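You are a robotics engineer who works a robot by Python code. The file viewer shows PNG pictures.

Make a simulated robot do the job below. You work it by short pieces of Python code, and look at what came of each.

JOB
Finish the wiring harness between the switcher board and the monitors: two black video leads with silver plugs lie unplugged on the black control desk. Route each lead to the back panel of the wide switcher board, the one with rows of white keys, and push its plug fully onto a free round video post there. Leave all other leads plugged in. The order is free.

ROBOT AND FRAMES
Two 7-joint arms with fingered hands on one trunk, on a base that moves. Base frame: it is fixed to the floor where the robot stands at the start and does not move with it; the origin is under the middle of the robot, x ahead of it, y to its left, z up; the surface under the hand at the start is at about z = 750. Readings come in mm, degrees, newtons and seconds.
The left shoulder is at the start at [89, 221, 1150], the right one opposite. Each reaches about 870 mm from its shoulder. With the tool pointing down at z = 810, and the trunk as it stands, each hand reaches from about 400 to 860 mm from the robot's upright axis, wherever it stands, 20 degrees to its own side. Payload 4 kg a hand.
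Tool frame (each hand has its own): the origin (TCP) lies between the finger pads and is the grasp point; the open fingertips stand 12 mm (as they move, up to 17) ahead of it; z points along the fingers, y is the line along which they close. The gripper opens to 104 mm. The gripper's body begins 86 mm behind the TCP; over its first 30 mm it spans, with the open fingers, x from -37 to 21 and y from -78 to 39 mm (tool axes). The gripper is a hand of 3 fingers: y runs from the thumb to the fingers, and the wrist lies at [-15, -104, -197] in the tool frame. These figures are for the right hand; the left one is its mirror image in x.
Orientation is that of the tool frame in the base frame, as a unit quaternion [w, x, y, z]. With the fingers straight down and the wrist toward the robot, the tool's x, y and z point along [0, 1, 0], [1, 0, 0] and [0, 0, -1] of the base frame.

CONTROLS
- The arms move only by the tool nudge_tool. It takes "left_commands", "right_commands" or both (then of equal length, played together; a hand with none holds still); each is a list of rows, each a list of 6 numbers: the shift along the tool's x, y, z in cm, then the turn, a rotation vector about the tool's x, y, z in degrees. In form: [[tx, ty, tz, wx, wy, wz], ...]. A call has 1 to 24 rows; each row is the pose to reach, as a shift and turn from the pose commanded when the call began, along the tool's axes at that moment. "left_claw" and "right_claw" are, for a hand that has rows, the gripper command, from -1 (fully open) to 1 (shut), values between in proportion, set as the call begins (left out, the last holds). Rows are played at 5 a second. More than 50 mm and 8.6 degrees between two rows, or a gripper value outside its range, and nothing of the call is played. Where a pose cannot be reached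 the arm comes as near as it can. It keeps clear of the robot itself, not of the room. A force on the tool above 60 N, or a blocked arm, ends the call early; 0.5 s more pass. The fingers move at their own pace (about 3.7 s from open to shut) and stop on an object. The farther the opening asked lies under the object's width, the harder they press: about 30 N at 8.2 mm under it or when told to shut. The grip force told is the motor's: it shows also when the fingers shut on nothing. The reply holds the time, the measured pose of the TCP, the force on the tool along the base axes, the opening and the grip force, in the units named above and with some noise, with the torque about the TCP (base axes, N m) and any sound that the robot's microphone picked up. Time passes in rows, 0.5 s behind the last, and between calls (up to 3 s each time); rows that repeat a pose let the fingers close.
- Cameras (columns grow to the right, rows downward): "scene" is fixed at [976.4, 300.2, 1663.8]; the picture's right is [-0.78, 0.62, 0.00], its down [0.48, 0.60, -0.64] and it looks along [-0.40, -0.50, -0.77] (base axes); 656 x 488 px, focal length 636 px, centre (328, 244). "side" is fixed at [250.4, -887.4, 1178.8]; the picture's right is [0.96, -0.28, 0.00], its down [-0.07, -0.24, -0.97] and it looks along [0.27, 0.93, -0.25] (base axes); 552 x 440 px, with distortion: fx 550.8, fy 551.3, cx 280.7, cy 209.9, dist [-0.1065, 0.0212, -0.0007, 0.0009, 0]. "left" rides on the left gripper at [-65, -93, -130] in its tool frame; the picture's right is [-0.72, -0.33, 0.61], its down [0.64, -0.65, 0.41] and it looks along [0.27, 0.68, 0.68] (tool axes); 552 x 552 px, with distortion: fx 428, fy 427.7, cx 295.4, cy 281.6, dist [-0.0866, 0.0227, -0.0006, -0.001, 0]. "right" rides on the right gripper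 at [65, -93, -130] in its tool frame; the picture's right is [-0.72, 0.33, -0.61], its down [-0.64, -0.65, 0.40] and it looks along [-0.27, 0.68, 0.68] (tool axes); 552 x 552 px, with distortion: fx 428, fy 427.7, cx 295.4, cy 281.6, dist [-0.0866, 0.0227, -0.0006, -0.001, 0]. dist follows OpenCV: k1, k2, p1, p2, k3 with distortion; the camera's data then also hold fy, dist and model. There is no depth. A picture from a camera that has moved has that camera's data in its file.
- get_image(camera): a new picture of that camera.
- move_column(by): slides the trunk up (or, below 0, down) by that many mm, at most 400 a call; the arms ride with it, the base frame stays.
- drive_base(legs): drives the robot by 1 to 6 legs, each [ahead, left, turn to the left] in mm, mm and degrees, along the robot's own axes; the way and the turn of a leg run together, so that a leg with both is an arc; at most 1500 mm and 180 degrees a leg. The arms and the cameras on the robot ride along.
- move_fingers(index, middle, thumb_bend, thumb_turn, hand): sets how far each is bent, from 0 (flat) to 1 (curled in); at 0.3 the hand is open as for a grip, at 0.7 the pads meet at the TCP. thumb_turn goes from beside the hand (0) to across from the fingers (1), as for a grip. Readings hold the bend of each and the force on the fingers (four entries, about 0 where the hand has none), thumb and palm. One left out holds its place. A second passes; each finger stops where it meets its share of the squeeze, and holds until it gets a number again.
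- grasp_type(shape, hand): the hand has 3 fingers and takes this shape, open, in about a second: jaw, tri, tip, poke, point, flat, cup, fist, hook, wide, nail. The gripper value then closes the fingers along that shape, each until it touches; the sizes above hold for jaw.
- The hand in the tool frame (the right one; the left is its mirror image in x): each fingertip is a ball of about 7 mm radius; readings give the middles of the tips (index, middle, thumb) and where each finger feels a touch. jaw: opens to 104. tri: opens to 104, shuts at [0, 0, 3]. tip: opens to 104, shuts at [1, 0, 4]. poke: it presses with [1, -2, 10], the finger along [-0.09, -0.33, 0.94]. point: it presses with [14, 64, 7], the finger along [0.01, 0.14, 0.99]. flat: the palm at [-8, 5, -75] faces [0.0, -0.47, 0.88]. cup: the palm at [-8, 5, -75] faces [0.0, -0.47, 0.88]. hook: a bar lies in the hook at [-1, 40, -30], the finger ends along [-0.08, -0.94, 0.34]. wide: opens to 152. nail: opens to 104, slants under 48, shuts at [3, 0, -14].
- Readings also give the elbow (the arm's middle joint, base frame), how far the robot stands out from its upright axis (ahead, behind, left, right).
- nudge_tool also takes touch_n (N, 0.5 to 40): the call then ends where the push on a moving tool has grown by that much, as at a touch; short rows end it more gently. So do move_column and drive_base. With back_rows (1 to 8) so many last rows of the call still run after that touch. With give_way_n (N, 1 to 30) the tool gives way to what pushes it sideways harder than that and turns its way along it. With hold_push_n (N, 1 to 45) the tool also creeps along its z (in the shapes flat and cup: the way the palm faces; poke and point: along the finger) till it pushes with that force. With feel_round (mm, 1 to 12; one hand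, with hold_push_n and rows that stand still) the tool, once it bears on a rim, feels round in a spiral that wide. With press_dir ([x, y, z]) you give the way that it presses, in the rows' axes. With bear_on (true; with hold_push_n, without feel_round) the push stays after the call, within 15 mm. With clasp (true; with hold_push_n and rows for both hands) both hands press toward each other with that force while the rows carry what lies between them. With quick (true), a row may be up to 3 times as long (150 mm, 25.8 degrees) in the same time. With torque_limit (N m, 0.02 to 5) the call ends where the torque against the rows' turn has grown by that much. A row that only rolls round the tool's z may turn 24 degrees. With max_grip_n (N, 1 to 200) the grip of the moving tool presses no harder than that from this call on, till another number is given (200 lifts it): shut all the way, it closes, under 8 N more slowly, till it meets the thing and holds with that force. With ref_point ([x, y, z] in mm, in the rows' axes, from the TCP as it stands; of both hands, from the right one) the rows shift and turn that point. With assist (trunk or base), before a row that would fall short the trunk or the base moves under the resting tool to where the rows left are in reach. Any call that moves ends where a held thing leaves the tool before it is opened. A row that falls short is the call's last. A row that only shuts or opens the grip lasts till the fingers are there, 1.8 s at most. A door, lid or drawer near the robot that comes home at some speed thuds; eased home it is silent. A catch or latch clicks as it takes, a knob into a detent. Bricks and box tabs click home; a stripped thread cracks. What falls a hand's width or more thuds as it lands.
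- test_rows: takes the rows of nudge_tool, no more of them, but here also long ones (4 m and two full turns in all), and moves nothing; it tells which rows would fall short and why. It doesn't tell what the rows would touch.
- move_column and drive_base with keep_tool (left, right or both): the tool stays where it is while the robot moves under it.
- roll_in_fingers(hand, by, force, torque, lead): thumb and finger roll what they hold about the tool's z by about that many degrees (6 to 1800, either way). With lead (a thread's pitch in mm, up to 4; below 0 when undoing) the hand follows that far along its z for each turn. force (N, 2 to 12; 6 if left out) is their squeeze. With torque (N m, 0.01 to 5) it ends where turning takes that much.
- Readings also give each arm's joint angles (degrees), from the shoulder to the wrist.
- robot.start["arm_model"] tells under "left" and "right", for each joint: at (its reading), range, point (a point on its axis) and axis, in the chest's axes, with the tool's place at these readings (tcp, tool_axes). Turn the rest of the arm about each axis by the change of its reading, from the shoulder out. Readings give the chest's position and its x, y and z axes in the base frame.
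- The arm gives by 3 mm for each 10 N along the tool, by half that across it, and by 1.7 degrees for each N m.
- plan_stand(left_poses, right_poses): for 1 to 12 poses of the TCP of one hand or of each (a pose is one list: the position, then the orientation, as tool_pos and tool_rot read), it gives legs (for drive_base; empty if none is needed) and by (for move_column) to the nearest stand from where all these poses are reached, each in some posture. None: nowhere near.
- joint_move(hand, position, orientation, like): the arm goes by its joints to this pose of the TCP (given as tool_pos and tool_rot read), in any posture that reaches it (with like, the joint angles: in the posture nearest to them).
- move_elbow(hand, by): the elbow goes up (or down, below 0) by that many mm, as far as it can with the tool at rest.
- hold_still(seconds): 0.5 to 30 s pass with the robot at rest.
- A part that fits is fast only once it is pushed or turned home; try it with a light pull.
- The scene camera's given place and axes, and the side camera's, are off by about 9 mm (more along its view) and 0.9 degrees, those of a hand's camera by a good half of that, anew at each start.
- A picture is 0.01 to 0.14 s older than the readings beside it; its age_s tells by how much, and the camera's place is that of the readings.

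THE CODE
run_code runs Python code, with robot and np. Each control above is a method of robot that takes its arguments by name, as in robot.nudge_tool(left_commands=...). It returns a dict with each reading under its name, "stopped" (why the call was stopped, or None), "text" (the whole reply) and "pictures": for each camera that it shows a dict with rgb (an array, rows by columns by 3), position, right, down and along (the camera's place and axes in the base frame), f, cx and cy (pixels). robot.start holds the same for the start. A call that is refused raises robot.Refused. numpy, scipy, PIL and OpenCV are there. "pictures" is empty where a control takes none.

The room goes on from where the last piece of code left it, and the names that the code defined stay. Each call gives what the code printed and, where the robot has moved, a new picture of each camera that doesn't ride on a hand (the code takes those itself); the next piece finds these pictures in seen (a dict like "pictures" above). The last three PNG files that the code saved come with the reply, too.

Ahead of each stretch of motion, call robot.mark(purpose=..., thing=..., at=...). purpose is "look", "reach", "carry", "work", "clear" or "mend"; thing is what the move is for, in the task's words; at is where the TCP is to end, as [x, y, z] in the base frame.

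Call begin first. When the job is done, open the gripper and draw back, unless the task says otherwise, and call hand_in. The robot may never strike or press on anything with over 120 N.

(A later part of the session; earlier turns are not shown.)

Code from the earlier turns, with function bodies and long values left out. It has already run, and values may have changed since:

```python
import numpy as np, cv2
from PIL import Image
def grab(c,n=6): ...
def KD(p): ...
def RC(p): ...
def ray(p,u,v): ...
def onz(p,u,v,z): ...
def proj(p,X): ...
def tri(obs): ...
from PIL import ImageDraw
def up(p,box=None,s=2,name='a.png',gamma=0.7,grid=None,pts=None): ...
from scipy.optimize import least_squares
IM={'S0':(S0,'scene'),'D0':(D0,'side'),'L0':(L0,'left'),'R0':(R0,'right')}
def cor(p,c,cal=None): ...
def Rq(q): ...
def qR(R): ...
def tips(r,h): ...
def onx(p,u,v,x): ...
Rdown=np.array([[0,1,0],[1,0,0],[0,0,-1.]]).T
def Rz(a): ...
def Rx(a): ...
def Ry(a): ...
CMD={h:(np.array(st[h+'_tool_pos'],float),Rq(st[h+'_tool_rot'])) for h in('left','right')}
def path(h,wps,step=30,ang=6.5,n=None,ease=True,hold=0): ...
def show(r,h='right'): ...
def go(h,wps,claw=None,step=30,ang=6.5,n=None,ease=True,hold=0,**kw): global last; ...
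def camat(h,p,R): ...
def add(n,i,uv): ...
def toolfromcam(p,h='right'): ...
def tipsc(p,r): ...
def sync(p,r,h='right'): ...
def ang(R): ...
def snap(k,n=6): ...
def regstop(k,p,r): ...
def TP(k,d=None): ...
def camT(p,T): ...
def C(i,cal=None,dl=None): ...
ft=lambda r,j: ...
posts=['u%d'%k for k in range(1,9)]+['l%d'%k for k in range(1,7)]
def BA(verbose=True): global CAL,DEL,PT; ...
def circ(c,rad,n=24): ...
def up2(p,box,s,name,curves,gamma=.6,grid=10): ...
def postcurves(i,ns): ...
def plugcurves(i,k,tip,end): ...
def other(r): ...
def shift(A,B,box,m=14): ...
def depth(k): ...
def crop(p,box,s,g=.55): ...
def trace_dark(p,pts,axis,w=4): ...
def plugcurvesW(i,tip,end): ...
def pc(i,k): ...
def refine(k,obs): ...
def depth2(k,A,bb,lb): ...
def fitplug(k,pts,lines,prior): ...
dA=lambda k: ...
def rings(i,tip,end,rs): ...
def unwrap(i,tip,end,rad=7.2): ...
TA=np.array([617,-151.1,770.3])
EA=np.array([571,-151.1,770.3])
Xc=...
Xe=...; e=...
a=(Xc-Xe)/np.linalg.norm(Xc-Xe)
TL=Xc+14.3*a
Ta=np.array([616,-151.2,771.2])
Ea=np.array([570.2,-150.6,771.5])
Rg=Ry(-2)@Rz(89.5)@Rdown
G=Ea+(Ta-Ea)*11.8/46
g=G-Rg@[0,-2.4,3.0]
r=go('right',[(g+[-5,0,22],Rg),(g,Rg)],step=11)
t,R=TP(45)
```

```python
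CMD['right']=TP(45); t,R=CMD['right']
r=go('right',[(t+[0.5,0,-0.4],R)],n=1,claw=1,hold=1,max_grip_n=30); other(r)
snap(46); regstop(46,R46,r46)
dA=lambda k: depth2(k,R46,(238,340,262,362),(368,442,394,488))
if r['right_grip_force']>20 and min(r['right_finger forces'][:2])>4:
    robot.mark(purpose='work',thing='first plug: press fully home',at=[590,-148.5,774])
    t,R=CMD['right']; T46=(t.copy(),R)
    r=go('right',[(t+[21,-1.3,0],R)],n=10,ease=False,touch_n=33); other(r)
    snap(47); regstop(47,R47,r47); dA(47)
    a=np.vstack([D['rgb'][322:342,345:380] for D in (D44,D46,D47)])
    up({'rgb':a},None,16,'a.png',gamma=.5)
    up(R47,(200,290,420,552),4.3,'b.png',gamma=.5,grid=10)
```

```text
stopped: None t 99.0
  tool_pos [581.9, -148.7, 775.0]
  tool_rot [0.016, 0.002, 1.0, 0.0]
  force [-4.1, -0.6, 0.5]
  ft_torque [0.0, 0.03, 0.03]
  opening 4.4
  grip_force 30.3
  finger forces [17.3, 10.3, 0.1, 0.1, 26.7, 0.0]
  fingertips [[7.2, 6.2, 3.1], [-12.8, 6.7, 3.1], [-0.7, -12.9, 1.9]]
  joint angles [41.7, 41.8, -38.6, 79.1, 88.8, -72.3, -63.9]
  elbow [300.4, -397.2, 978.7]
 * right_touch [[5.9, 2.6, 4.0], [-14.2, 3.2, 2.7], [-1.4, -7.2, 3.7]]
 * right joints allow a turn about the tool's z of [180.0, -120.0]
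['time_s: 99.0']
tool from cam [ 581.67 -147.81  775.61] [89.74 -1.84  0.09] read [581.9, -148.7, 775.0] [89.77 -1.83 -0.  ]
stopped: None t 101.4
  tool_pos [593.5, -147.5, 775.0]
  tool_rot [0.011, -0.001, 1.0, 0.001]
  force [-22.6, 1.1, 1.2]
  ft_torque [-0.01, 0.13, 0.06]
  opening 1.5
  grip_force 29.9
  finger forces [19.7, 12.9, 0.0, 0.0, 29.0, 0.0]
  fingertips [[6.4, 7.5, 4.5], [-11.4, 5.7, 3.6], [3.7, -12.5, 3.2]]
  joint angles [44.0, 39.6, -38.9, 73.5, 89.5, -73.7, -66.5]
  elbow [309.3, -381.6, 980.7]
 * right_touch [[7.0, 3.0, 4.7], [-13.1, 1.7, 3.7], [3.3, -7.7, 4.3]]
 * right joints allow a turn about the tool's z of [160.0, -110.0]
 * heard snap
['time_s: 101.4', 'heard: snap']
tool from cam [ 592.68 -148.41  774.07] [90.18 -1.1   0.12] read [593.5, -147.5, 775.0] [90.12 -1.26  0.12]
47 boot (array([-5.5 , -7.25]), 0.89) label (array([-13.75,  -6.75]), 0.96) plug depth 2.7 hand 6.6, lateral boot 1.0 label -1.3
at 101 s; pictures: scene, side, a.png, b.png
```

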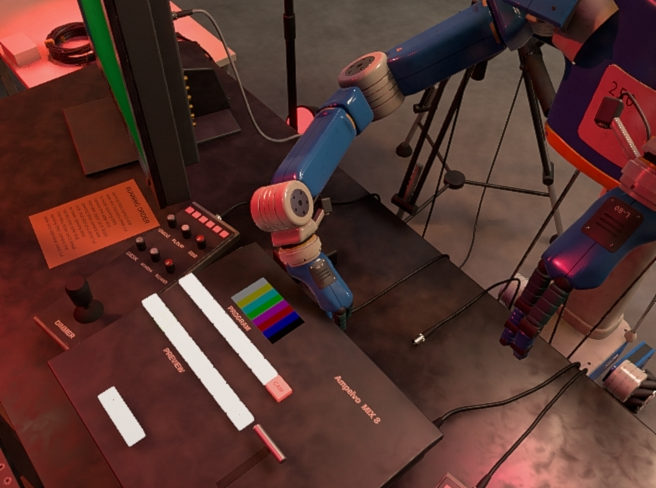

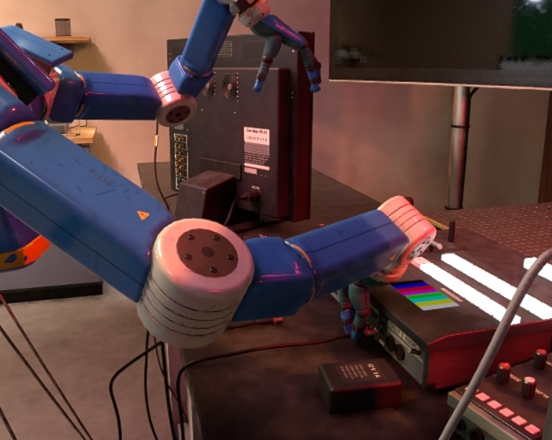

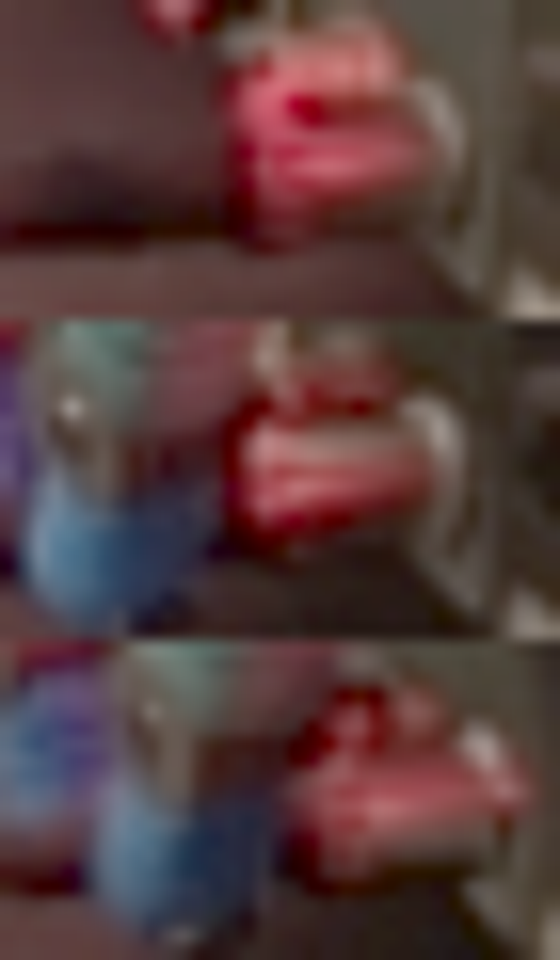

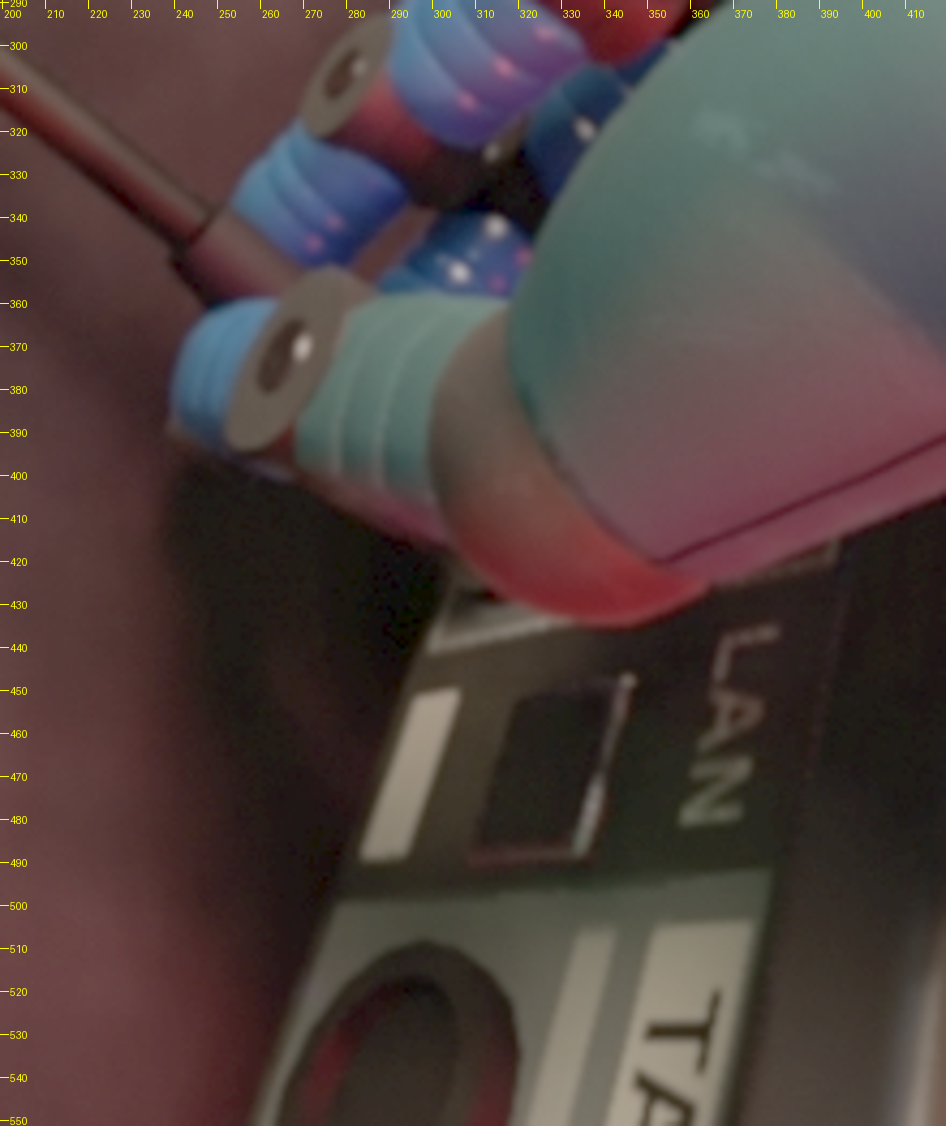

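```python
robot.mark(purpose='work',thing='first plug: light pull to check that it holds',at=[589,-148,775])
t,R=CMD['right']
r=go('right',[(t+[-16,1,0],R)],n=7,ease=False,hold=2,touch_n=27); other(r)
snap(48); regstop(48,R48,r48); dA(48)
a=np.vstack([D['rgb'][322:342,345:385] for D in (D46,D47,D48)])
up({'rgb':a},None,16,'a.png',gamma=.5)
```

```text
stopped: None t 103.4
  tool_pos [591.1, -147.7, 773.9]
  tool_rot [0.019, 0.002, 1.0, 0.001]
  force [3.4, 1.1, 1.0]
  ft_torque [0.03, -0.01, 0.04]
  opening 1.4
  grip_force 29.8
  finger forces [18.9, 10.9, 0.1, 0.1, 27.5, 0.0]
  fingertips [[6.6, 6.8, 4.4], [-12.1, 6.9, 5.0], [2.9, -12.3, 2.9]]
  joint angles [42.5, 41.0, -38.4, 77.1, 88.6, -72.5, -64.9]
  elbow [304.5, -389.8, 979.5]
 * left_mean force [-0.03, 0.06, 0.04]
 * right_mean force [3.47, 0.71, 0.77]
 * right_touch [[5.6, 3.5, 4.2], [-11.0, 2.2, 4.2], [0.8, -8.5, 3.3]]
 * right joints allow a turn about the tool's z of [180.0, -120.0]
['time_s: 103.4']
tool from cam [ 590.82 -149.14  774.45] [89.82 -2.06  0.08] read [591.1, -147.7, 773.9] [89.77 -2.18  0.11]
48 boot (array([-2.75, -3.75]), 0.96) label (array([-9.  , -4.25]), 0.97) plug depth 2.3 hand 4.3, lateral boot 0.5 label -0.9
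at 103 s; pictures: scene, side, a.png
```

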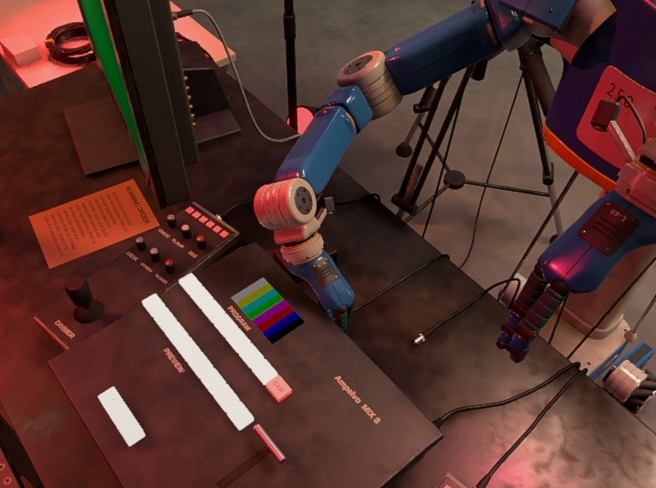

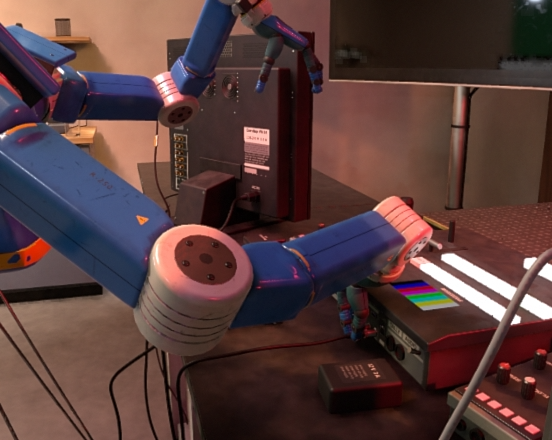

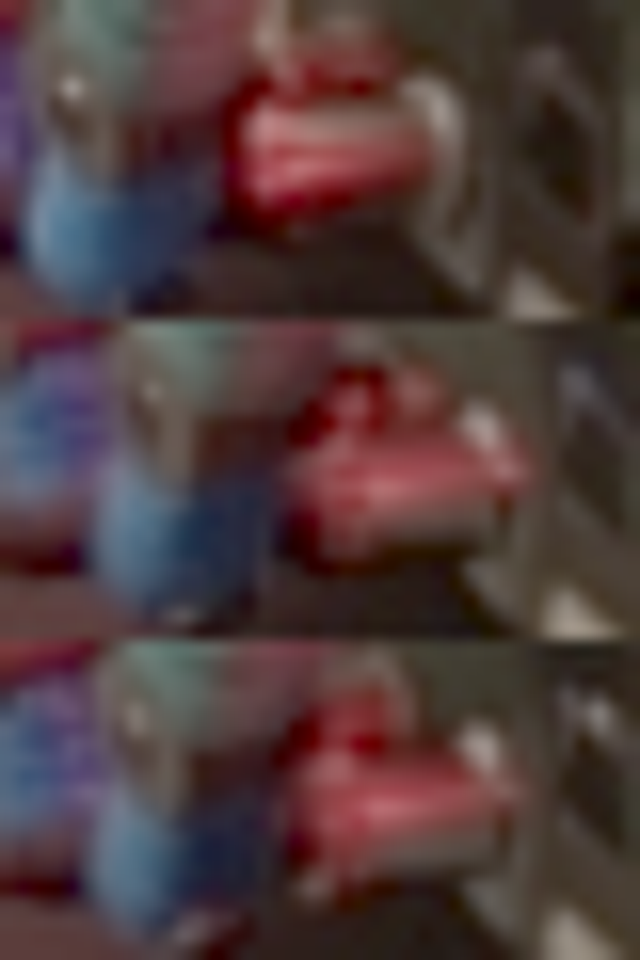

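```python
robot.mark(purpose='clear',thing='first plug',at=[562,-115,803])
t,R=CMD['right']
r=go('right',[(t+[2,0,0],R)],n=1,claw=0.35,hold=5); other(r)
t,R=CMD['right']
r=go('right',[(t+[-6,0,21],R),((560,-116,803),Rz(90)@Rdown)],step=12); other(r)
snap(49,10); regstop(49,R49,r49)
up(R49,(190,400,400,552),6,'c.png',gamma=.5,grid=10)
# board shift from fixed cameras
sh=[]
for i,j,box,n in (('S0','S49',(232,272,310,346),None),('S0','S49',(330,370,386,425),'eight'),('S0','S49',(250,418,290,462),'tbarL'),('S0','S49',(95,380,150,446),None),('D0','D49',(384,275,460,313),None)):
    print(i,box,shift(IM[i][0],IM[j][0],box,7))
```

```text
stopped: None t 104.7
  tool_pos [590.1, -148.8, 773.9]
  tool_rot [0.017, 0.003, 1.0, 0.001]
  force [0.4, -0.5, -0.3]
  ft_torque [-0.01, 0.03, -0.02]
  opening 34.3
  grip_force 0.1
  finger forces [0.1, 0.1, 0.0, 0.0, 0.0, 0.0]
  fingertips [[6.1, 24.0, 4.2], [-10.3, 24.1, 4.0], [-0.1, -25.8, 2.6]]
  joint angles [42.5, 40.9, -38.5, 76.9, 88.7, -72.6, -65.0]
  elbow [304.5, -389.8, 979.5]
 * left_mean force [-0.16, 0.27, -0.18]
 * right_mean force [0.04, 0.24, 0.12]
 * right joints allow a turn about the tool's z of [180.0, -110.0]
['time_s: 104.7']
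stopped: None t 106.7
  tool_pos [561.8, -115.5, 805.0]
  tool_rot [-0.001, -0.004, 1.0, 0.0]
  force [-0.5, -0.9, 0.2]
  ft_torque [-0.02, -0.01, 0.01]
  opening 34.0
  grip_force 0.1
  finger forces [0.1, 0.0, 0.1, 0.0, 0.1, 0.0]
  fingertips [[6.1, 24.0, 4.2], [-10.3, 24.1, 4.0], [-0.1, -25.8, 2.6]]
  joint angles [43.4, 42.2, -39.9, 85.9, 88.8, -73.9, -55.5]
  elbow [307.6, -397.7, 988.3]
 * right joints allow a turn about the tool's z of [140.0, -130.0]
['time_s: 106.7']
tool from cam [ 560.44 -117.    803.63] [90.43  0.11  0.1 ] read [561.8, -115.5, 805.0] [90.46  0.11 -0.  ]
S0 (232, 272, 310, 346) (array([-2.5,  1. ]), 0.98)
S0 (330, 370, 386, 425) (array([-1.75,  0.25]), 0.99)
S0 (250, 418, 290, 462) (array([-1.5,  1. ]), 0.99)
S0 (95, 380, 150, 446) (array([-2.25,  2.  ]), 1.0)
D0 (384, 275, 460, 313) (array([2.5, 0. ]), 0.99)
at 107 s; pictures: scene, side, c.png
```

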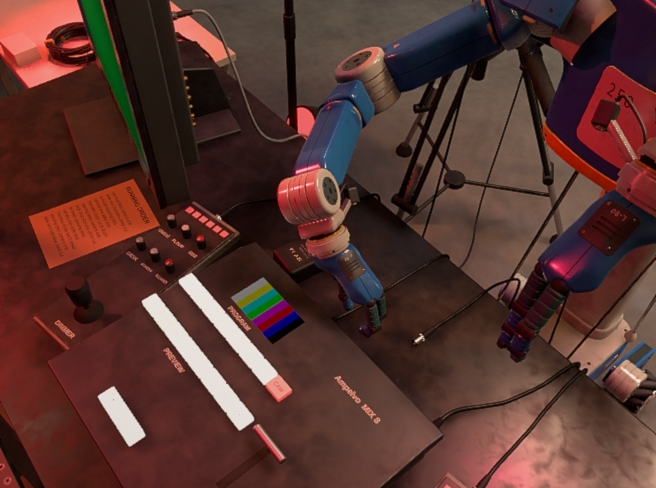

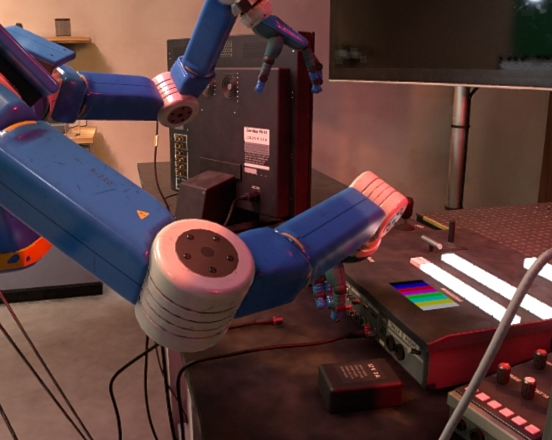

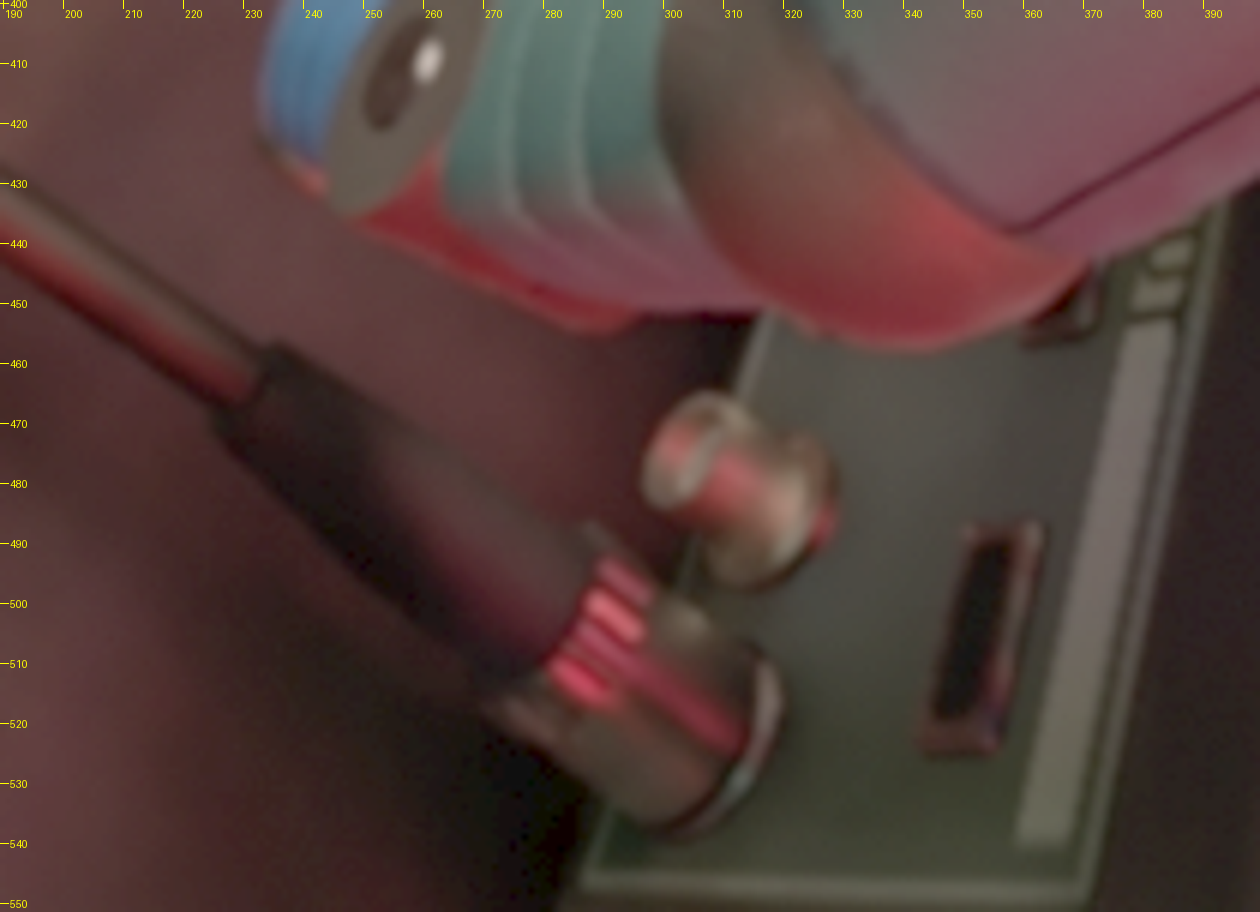

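```python
def ecc(A,B,box,init):
    x0,y0,x1,y1=box; a=A['rgb'].astype(np.float32).mean(2)[y0:y1,x0:x1]; b=B['rgb'].astype(np.float32).mean(2)
    W=np.array([[1,0,x0+init[0]],[0,1,y0+init[1]]],np.float32)
    cc,W=cv2.findTransformECC(a,b,W,cv2.MOTION_TRANSLATION,(3,100,1e-6),None,1); return W[:,2]-[x0,y0]
def boardmove(k):
    M=[]
    for i,box,z in (('S',(232,272,310,346),845),('S',(330,374,382,425),845),('S',(250,418,290,462),860),('S',(95,380,150,446),850),('S',(262,370,298,404),855),('D',(384,275,460,313),845),('D',(405,232,470,268),855)):
        A=IM[i+'0'][0];B=IM[i+str(k)][0]; s=ecc(A,B,box,shift(A,B,box,9)[0]); c=((box[0]+box[2])/2,(box[1]+box[3])/2); M.append((i,onz(C(i+'0'),*c,z),np.array(c)+s))
    c0=np.array([620,-100,0.]); mv=lambda x,X: Rz(x[2])@(X-c0)+c0+[x[0],x[1],0]
    s=least_squares(lambda x:np.concatenate([proj(C(i+'0'),mv(x,X))[0]-uv for i,X,uv in M]),[0,0,0]); print('board',s.x,s.fun); return lambda X: mv(s.x,X)
mv=boardmove(49); PT0=dict(PT)
for n in posts+['pTL','pBL','bar0','gap','bar3','pTR','pBR','bar4','wl','O','T','I','Uu']: PT[n]=mv(PT0[n])
refine(49,{'pBR':(287,546.3),'pTR':(369.7,548),'bar4':(363,540.3),'T':(381.5,452),'l5':(304.5,474.5)})
print(PT['u6'],PT['l6'],tri([(C('R49'),231,464.5),(C('D49'),346.8,334.7)]),PT['Btip'],PT['Bend'])
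robot.mark(purpose='reach',thing='second black video lead plug',at=[469,-37,762])
CMD['right']=TP(49); Rg=Rz(90)@Rdown
r=go('right',[((469,-37.2,782),Rg)],step=20); other(r)
snap(50); regstop(50,R50,r50)
up2(R50,(170,290,552,552),3,'a.png',plugcurvesW('R50',PT['Btip'],PT['Bend'])+postcurves('R50',['u6','u7','u8','l1','l2']))
```

```text
board [ 3.17 -1.49  0.43] [ 0.05 -0.06  0.02  0.04 -0.03  0.07 -0.03 -0.05  0.   -0.02  0.13  0.03
 -0.14 -0.02]
del [-0.66  0.59  0.23  0.05  0.01 -0.02] res [ 0.28 -0.52 -0.58  1.23 -0.43 -0.94  1.45 -0.07 -0.62 -0.08]
[613.21 -38.17 794.93] [ 614.04 -152.8   770.16] (array([ 576.77, -150.07,  770.58]), [0.6, 0.6]) [502.4  -38.54 757.18] [456.38 -38.49 757.56]
stopped: None t 108.6
  tool_pos [470.1, -36.7, 783.6]
  tool_rot [0.0, 0.001, 1.0, 0.0]
  force [0.0, 0.8, -0.1]
  ft_torque [0.0, 0.02, -0.04]
  opening 34.0
  grip_force 0.0
  finger forces [0.1, 0.0, 0.0, 0.0, 0.0, 0.0]
  fingertips [[6.1, 24.0, 4.2], [-10.3, 24.1, 4.0], [-0.1, -25.8, 2.6]]
  joint angles [37.0, 40.0, -45.6, 104.7, 76.2, -68.0, -37.0]
  elbow [282.1, -392.4, 950.9]
 * right joints allow a turn about the tool's z of [130.0, -160.0]
['time_s: 108.6']
tool from cam [467.48 -37.94 781.36] [89.96  0.21  0.  ] read [470.1, -36.7, 783.6] [89.89  0.   -0.  ]
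at 109 s; pictures: scene, side, a.png
```

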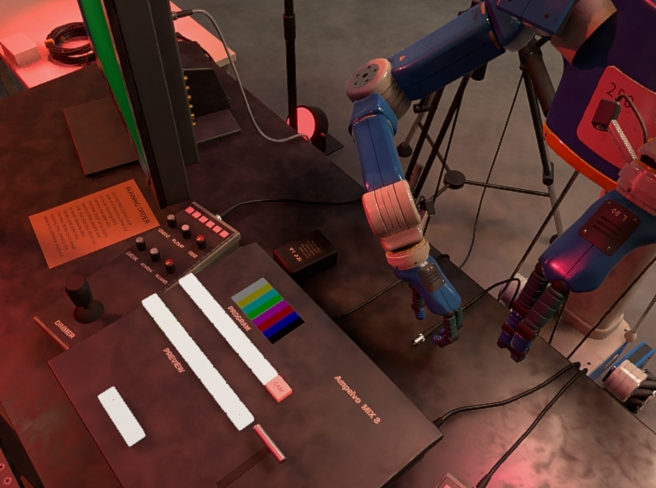

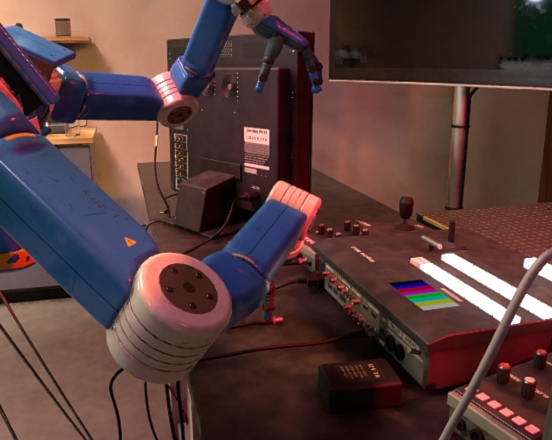

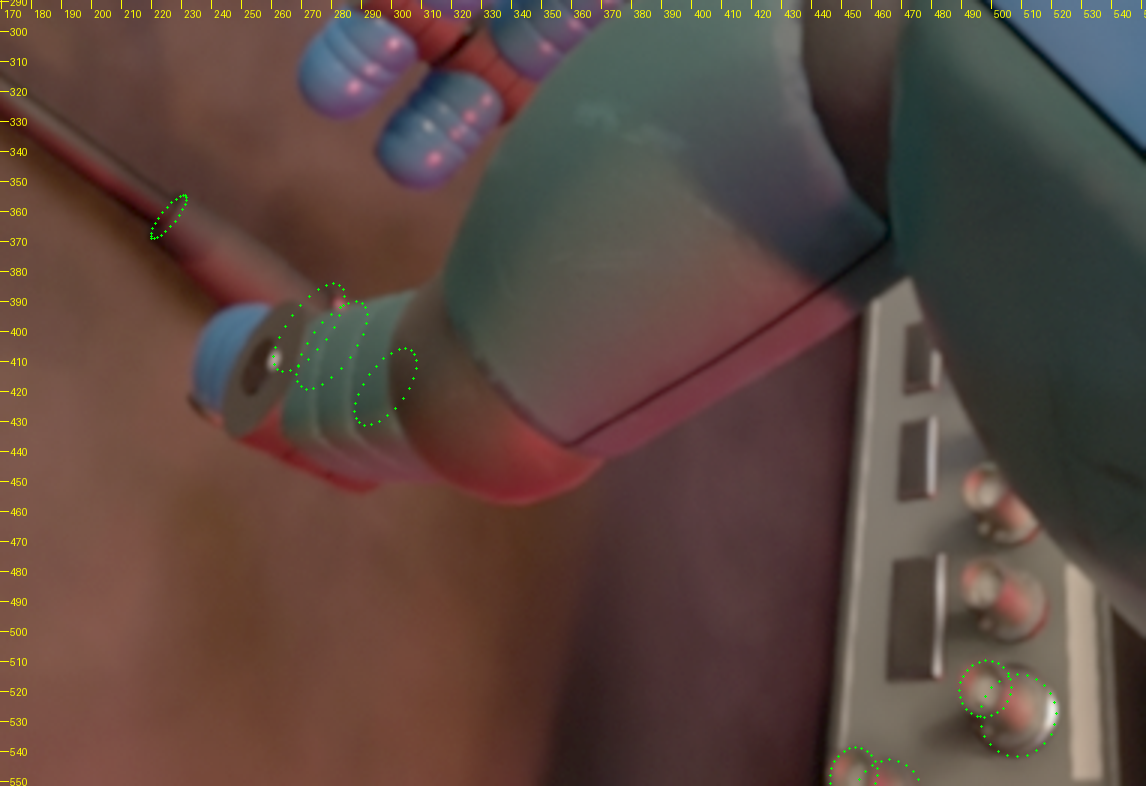

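```python
t,R=TP(50); e=onz(C('R50'),226,361.3,757.6); print(R.T@(e-t))
CMD['right']=(t,R)
r=go('right',[((e[0]+12.6,e[1]+1.3,760.3),Rz(90)@Rdown)],n=5,touch_n=4); other(r)
r=go('right',[CMD['right']],n=1,claw=1,hold=2,max_grip_n=19); other(r)
snap(51); regstop(51,R51,r51)
up2(R51,(200,290,400,470),5,'a.png',plugcurvesW('R51',PT['Btip'],PT['Bend']))
up2(S51,(395,305,455,360),16,'b.png',plugcurvesW('S51',PT['Btip'],PT['Bend']))
up(R50,(480,470,540,550),12,'c.png',gamma=.6,grid=5)
```

```text
[12.37 -0.94 24.9 ]
stopped: stopped in row 5 (right hand): the force on the tool changed by as much as was asked; the commanded pose now lies on the row's line, as far along as the tool got t 110.4
  tool_pos [468.5, -36.9, 761.9]
  tool_rot [0.0, 0.001, 1.0, 0.0]
  force [0.0, 0.2, 2.1]
  ft_torque [-0.01, 0.02, 0.02]
  opening 34.5
  grip_force 0.0
  finger forces [0.0, 0.3, 0.0, 0.0, 0.7, 0.1]
  fingertips [[6.1, 24.0, 4.2], [-9.7, 23.7, 4.3], [-0.1, -25.8, 2.6]]
  joint angles [35.7, 39.0, -46.8, 102.8, 75.1, -66.3, -38.9]
  elbow [274.1, -390.0, 946.1]
 * right_touch [None, [-7.7, 21.8, 11.8], [4.7, -27.6, 12.0]]
 * right joints allow a turn about the tool's z of [140.0, -160.0]
 * stopped in row 5 (right hand) the force on the tool changed by as much as was asked; the commanded pose now lies on the row's line, as far along as the tool got
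['time_s: 110.4', "stopped in row 5 (right hand): the force on the tool changed by as much as was asked; the commanded pose now lies on the row's line, as far along as the tool got"]
stopped: None t 112.5
  tool_pos [470.1, -36.7, 761.5]
  tool_rot [0.0, 0.001, 1.0, 0.0]
  force [-0.2, 0.0, 1.7]
  ft_torque [0.02, -0.02, -0.01]
  opening 3.3
  grip_force 19.1
  finger forces [10.8, 7.7, 0.0, 0.1, 19.5, 0.0]
  fingertips [[6.0, 6.4, 3.5], [-11.2, 8.1, 3.5], [-0.4, -12.4, 3.4]]
  joint angles [35.8, 39.0, -46.7, 102.7, 75.2, -66.4, -39.1]
  elbow [274.1, -390.0, 946.1]
 * left_mean force [0.13, -0.04, 0.13]
 * right_mean force [0.0, -0.34, 1.68]
 * right_touch [[6.5, 2.5, 3.3], [-10.6, 3.0, 4.3], [-0.5, -6.7, 3.3]]
 * right joints allow a turn about the tool's z of [140.0, -160.0]
['time_s: 112.5']
tool from cam [468.89 -37.54 761.01] [90.04  0.1   0.14] read [470.1, -36.7, 761.5] [89.89  0.   -0.  ]
at 113 s; pictures: scene, side, a.png, b.png, c.png
```

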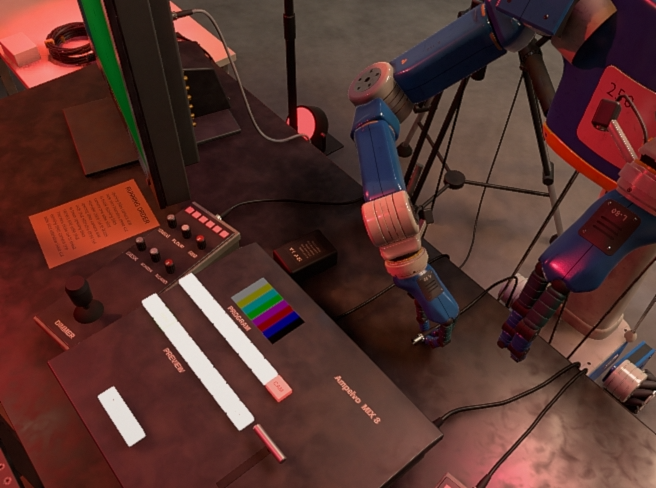

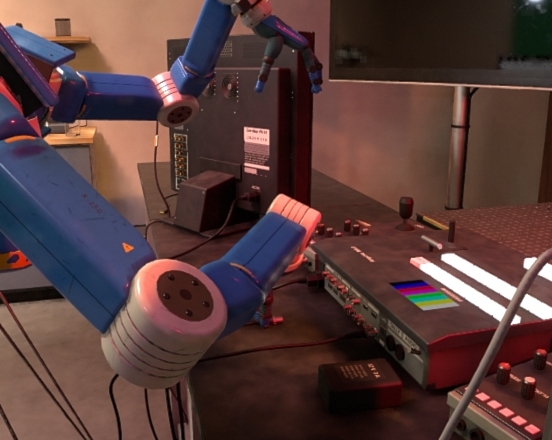

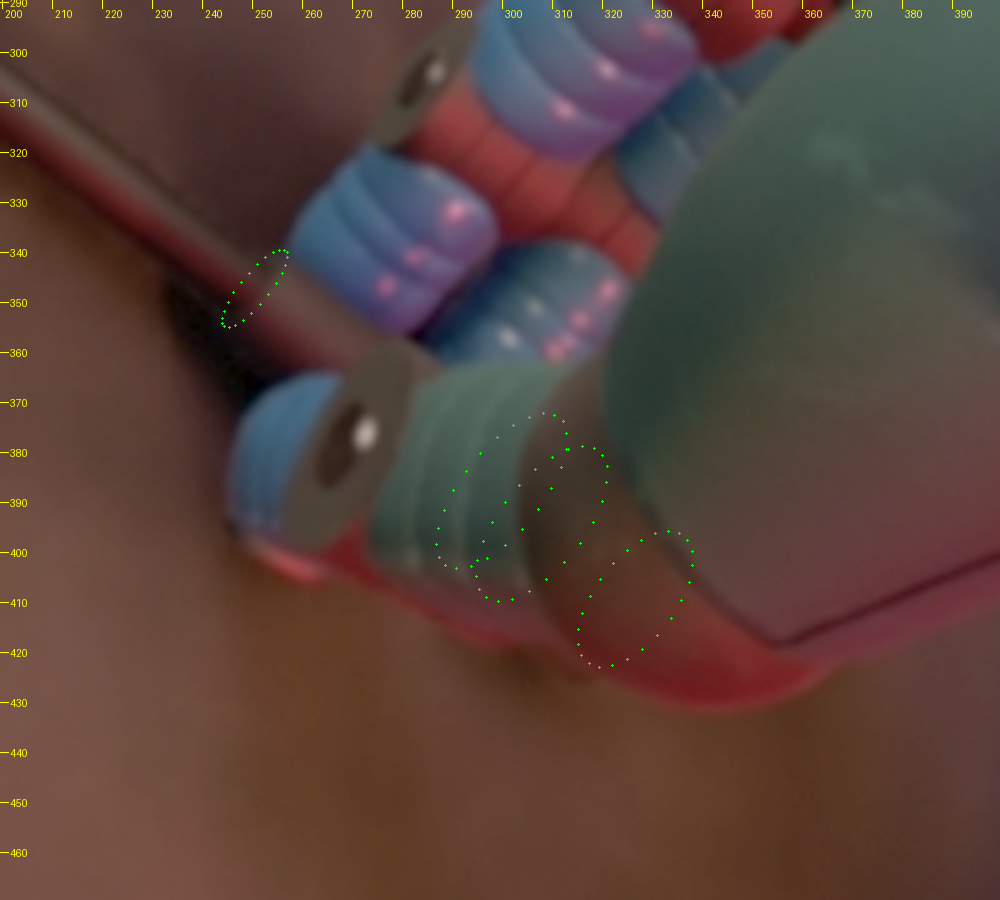

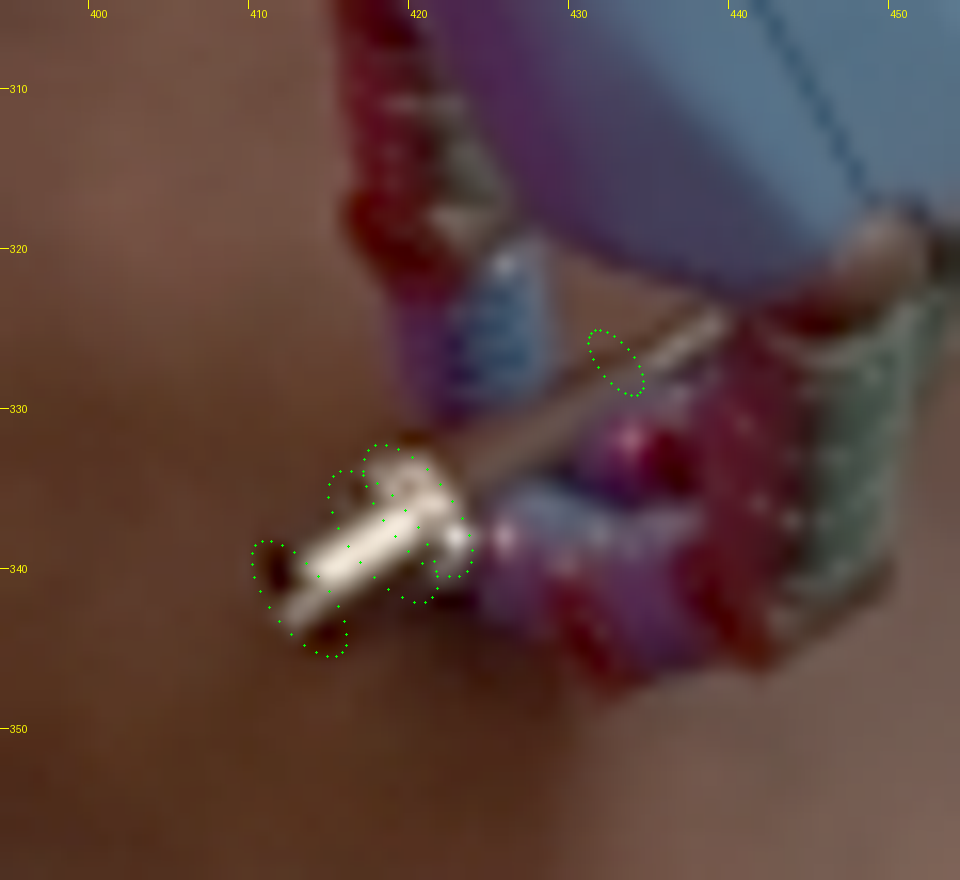

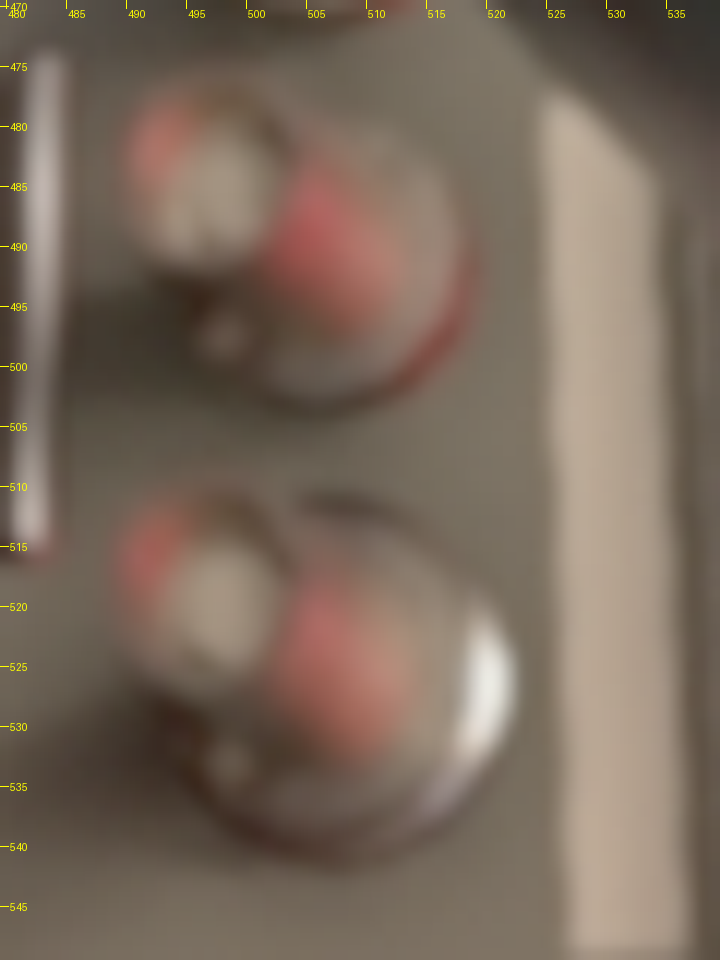

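```python
tipT=np.array([-33.4,-1.8,4.4]);endT=np.array([12.7,-1.8,3.7])
Ri=Ry(-0.7)@Rz(90.4)@Rdown
goal=np.array([587,PT['u6'][1]-.2,PT['u6'][2]+0.5])-Ri@tipT
robot.mark(purpose='carry',thing='second black video lead plug',at=[float(v) for v in goal])
CMD['right']=TP(51); t,R=CMD['right']
r=go('right',[(t+[1,0,13],R),(goal,Ri)],step=11); other(r)
snap(52,10); regstop(52,R52,r52)
up2(R52,(225,320,445,552),5,'a.png',pc('R52',52)+postcurves('R52',['u6','u7','l1','l2']),gamma=.5)
up2(D52,(300,270,365,310),17,'b.png',pc('D52',52)+postcurves('D52',['u6']),gamma=.5)
up2(S52,(360,330,410,375),20,'c.png',pc('S52',52))
```

```text
stopped: None t 115.3
  tool_pos [553.5, -36.5, 800.8]
  tool_rot [0.007, 0.001, 1.0, -0.002]
  force [0.1, 0.0, -0.6]
  ft_torque [-0.01, 0.0, 0.0]
  opening 3.3
  grip_force 19.1
  finger forces [10.5, 7.7, 0.0, 0.0, 18.7, 0.0]
  fingertips [[7.0, 7.2, 4.2], [-11.2, 8.1, 3.5], [-0.4, -12.4, 3.4]]
  joint angles [46.2, 34.5, -43.9, 87.0, 81.5, -70.7, -46.6]
  elbow [325.6, -354.2, 974.4]
 * right_touch [[6.2, 3.4, 4.1], [-10.7, 3.0, 5.4], [-0.1, -7.2, 4.3]]
 * right joints allow a turn about the tool's z of [130.0, -130.0]
['time_s: 115.3']
tool from cam [553.08 -37.38 799.45] [90.04 -0.68 -0.14] read [553.5, -36.5, 800.8] [89.88 -0.8  -0.23]
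at 115 s; pictures: scene, side, a.png, b.png, c.png
```

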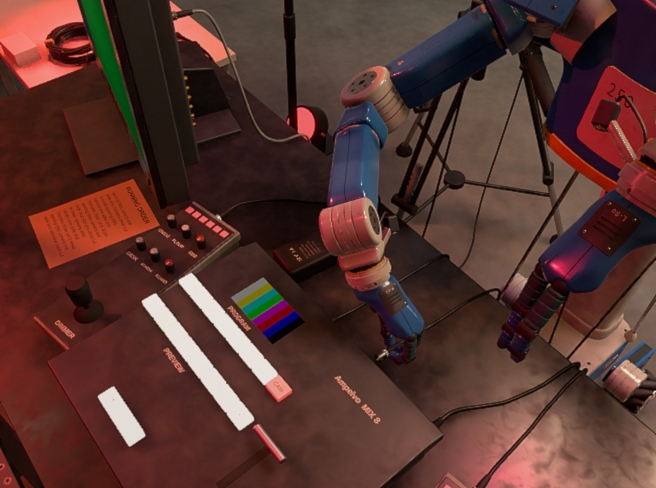

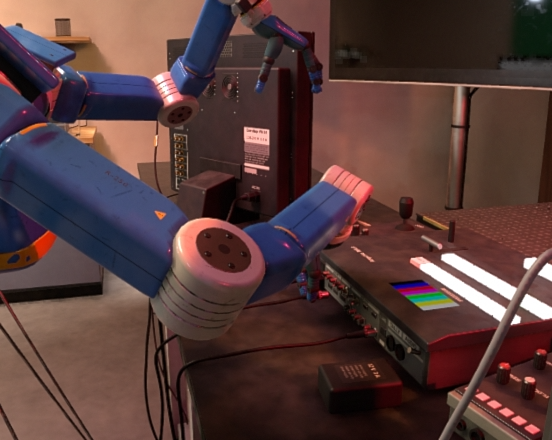

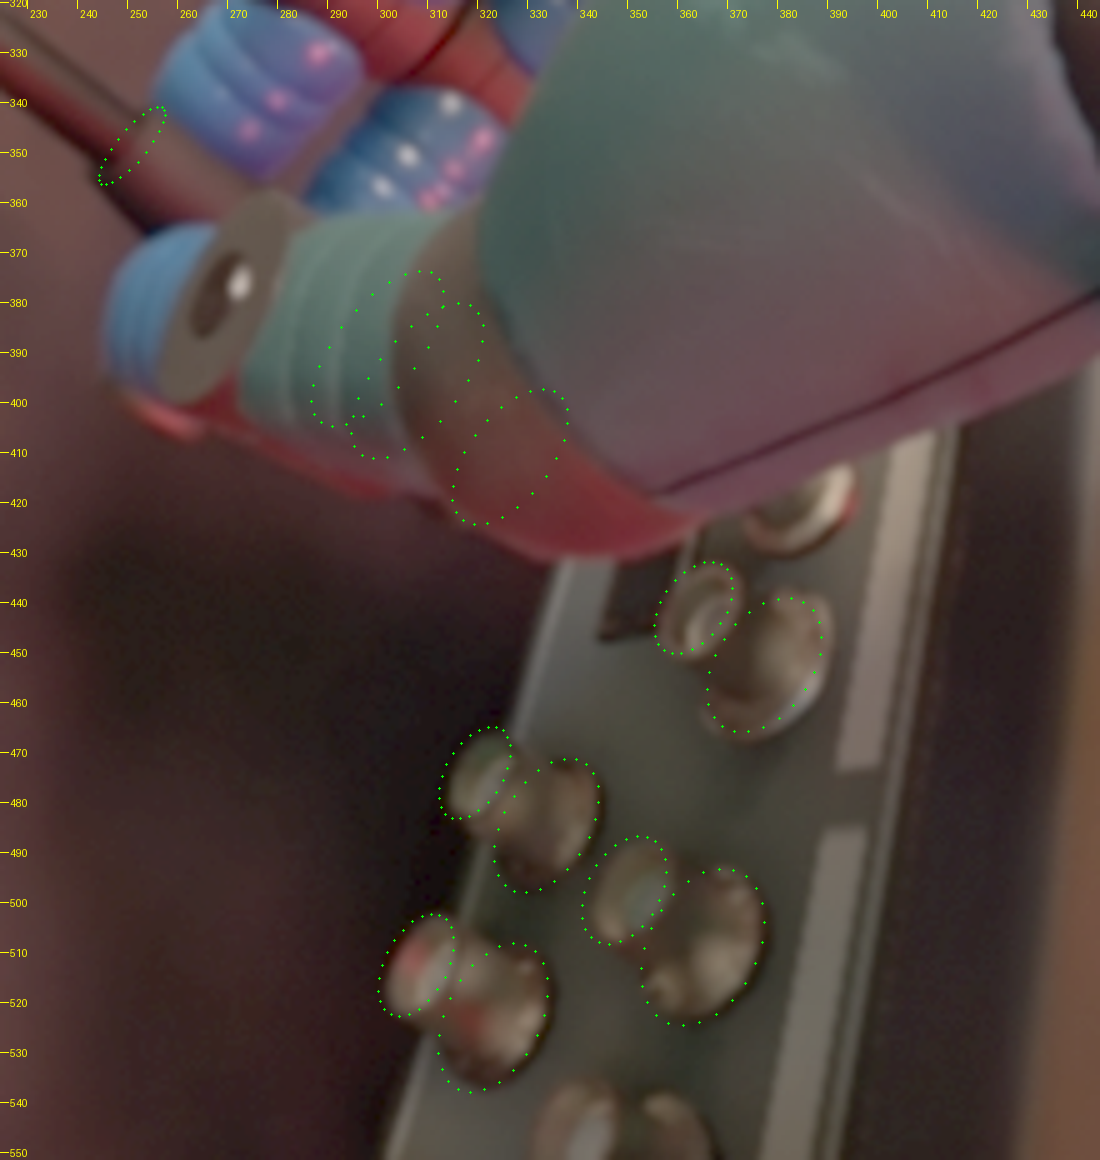

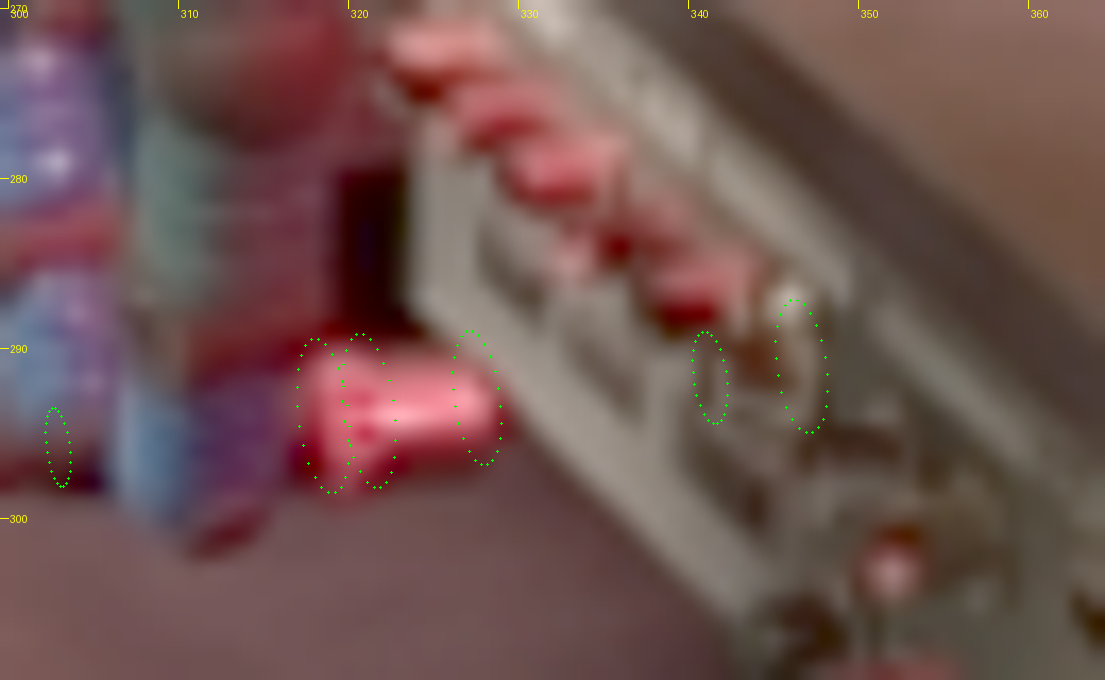

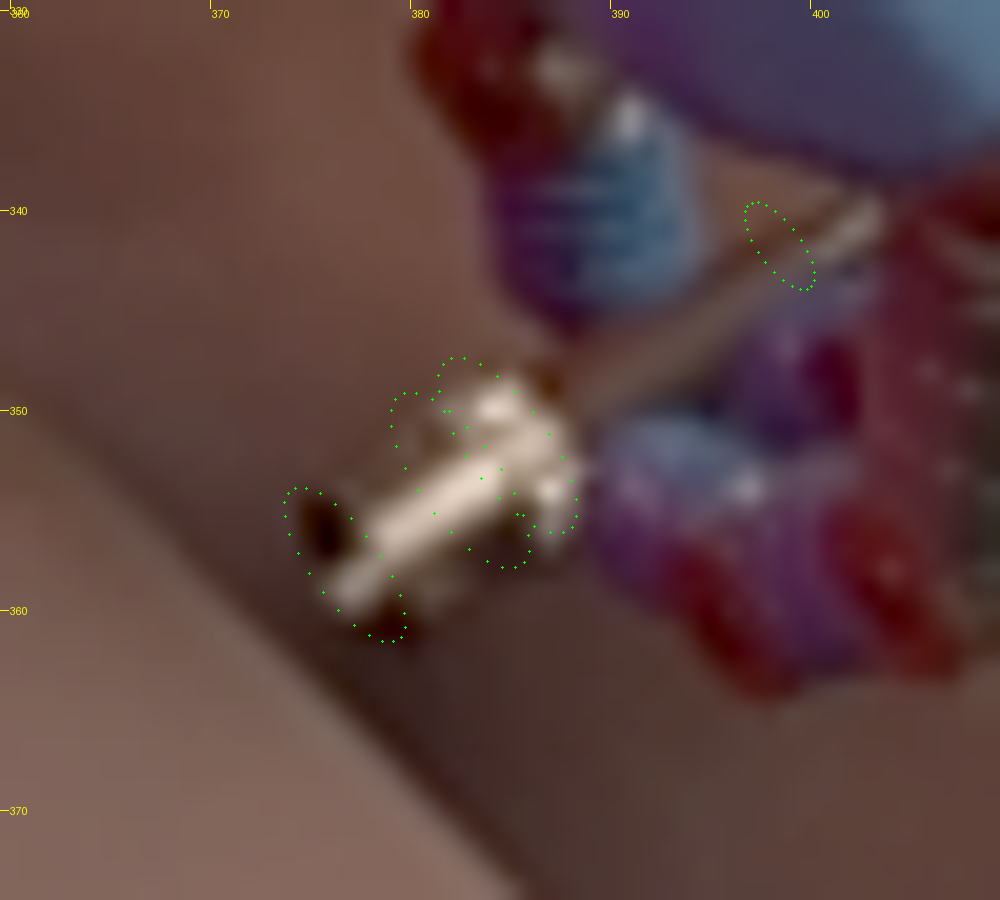

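```python
refine(52,{'u6':(364.5,441.7),'u7':(351,497.7),'l1':(320.7,475),'l2':(308.5,512.3)})
tipT,endT=fitplug(52,[('R52',46,(250.3,349),1),('S52',14.5,(384,353),.7),('S52',0,(377.2,358.2),.4),('D52',14.5,(320.3,294.3),.5),('D52',0,(327.8,293.4),.5)],[('S52',(394,346),.5)],[(6.2,-1.6,4.1,.7),(-10.7,-2.5,5,.7),(0,-1.8,4,.7)])
t,R=TP(52); print(t,PT['u6'],PT['u6']-(t+R@tipT), onx(C('R52'),364.5,441.7,PT['u6'][0]))
up2(R52,(350,420,405,480),16,'a.png',postcurves('R52',['u6']),gamma=.5,grid=5)
a=np.hstack([D['rgb'][278:302,332:356] for D in (D50,D51,D52)])
up({'rgb':a},None,18,'b.png',gamma=.55,pts=np.vstack([proj(C('D52'),[PT['u6'],PT['u6']+[9,0,0]])-[332-24*k,278] for k in range(3)]))
```

```text
del [-0.55 -0.05 -0.3   0.    0.    0.01] res [-0.11 -0.3  -0.38  0.17 -0.11 -0.57  0.44  0.59]
res [ 0.53  0.29 -0.27 -0.06 -0.77 -0.26 -1.21  0.07 -0.85  0.1   0.98 -0.15
  0.35  1.22 -0.42  0.17  0.68] 
tool [-33.69  -1.57   5.19] [12.3  -1.72  4.22] world [586.49 -38.58 795.08] yaw 0.2 pitch -0.5
[552.74 -36.98 799.83] [613.21 -38.17 794.93] [26.72  0.42 -0.15] [613.21 -38.35 795.06]
at 115 s; pictures: a.png, b.png
```

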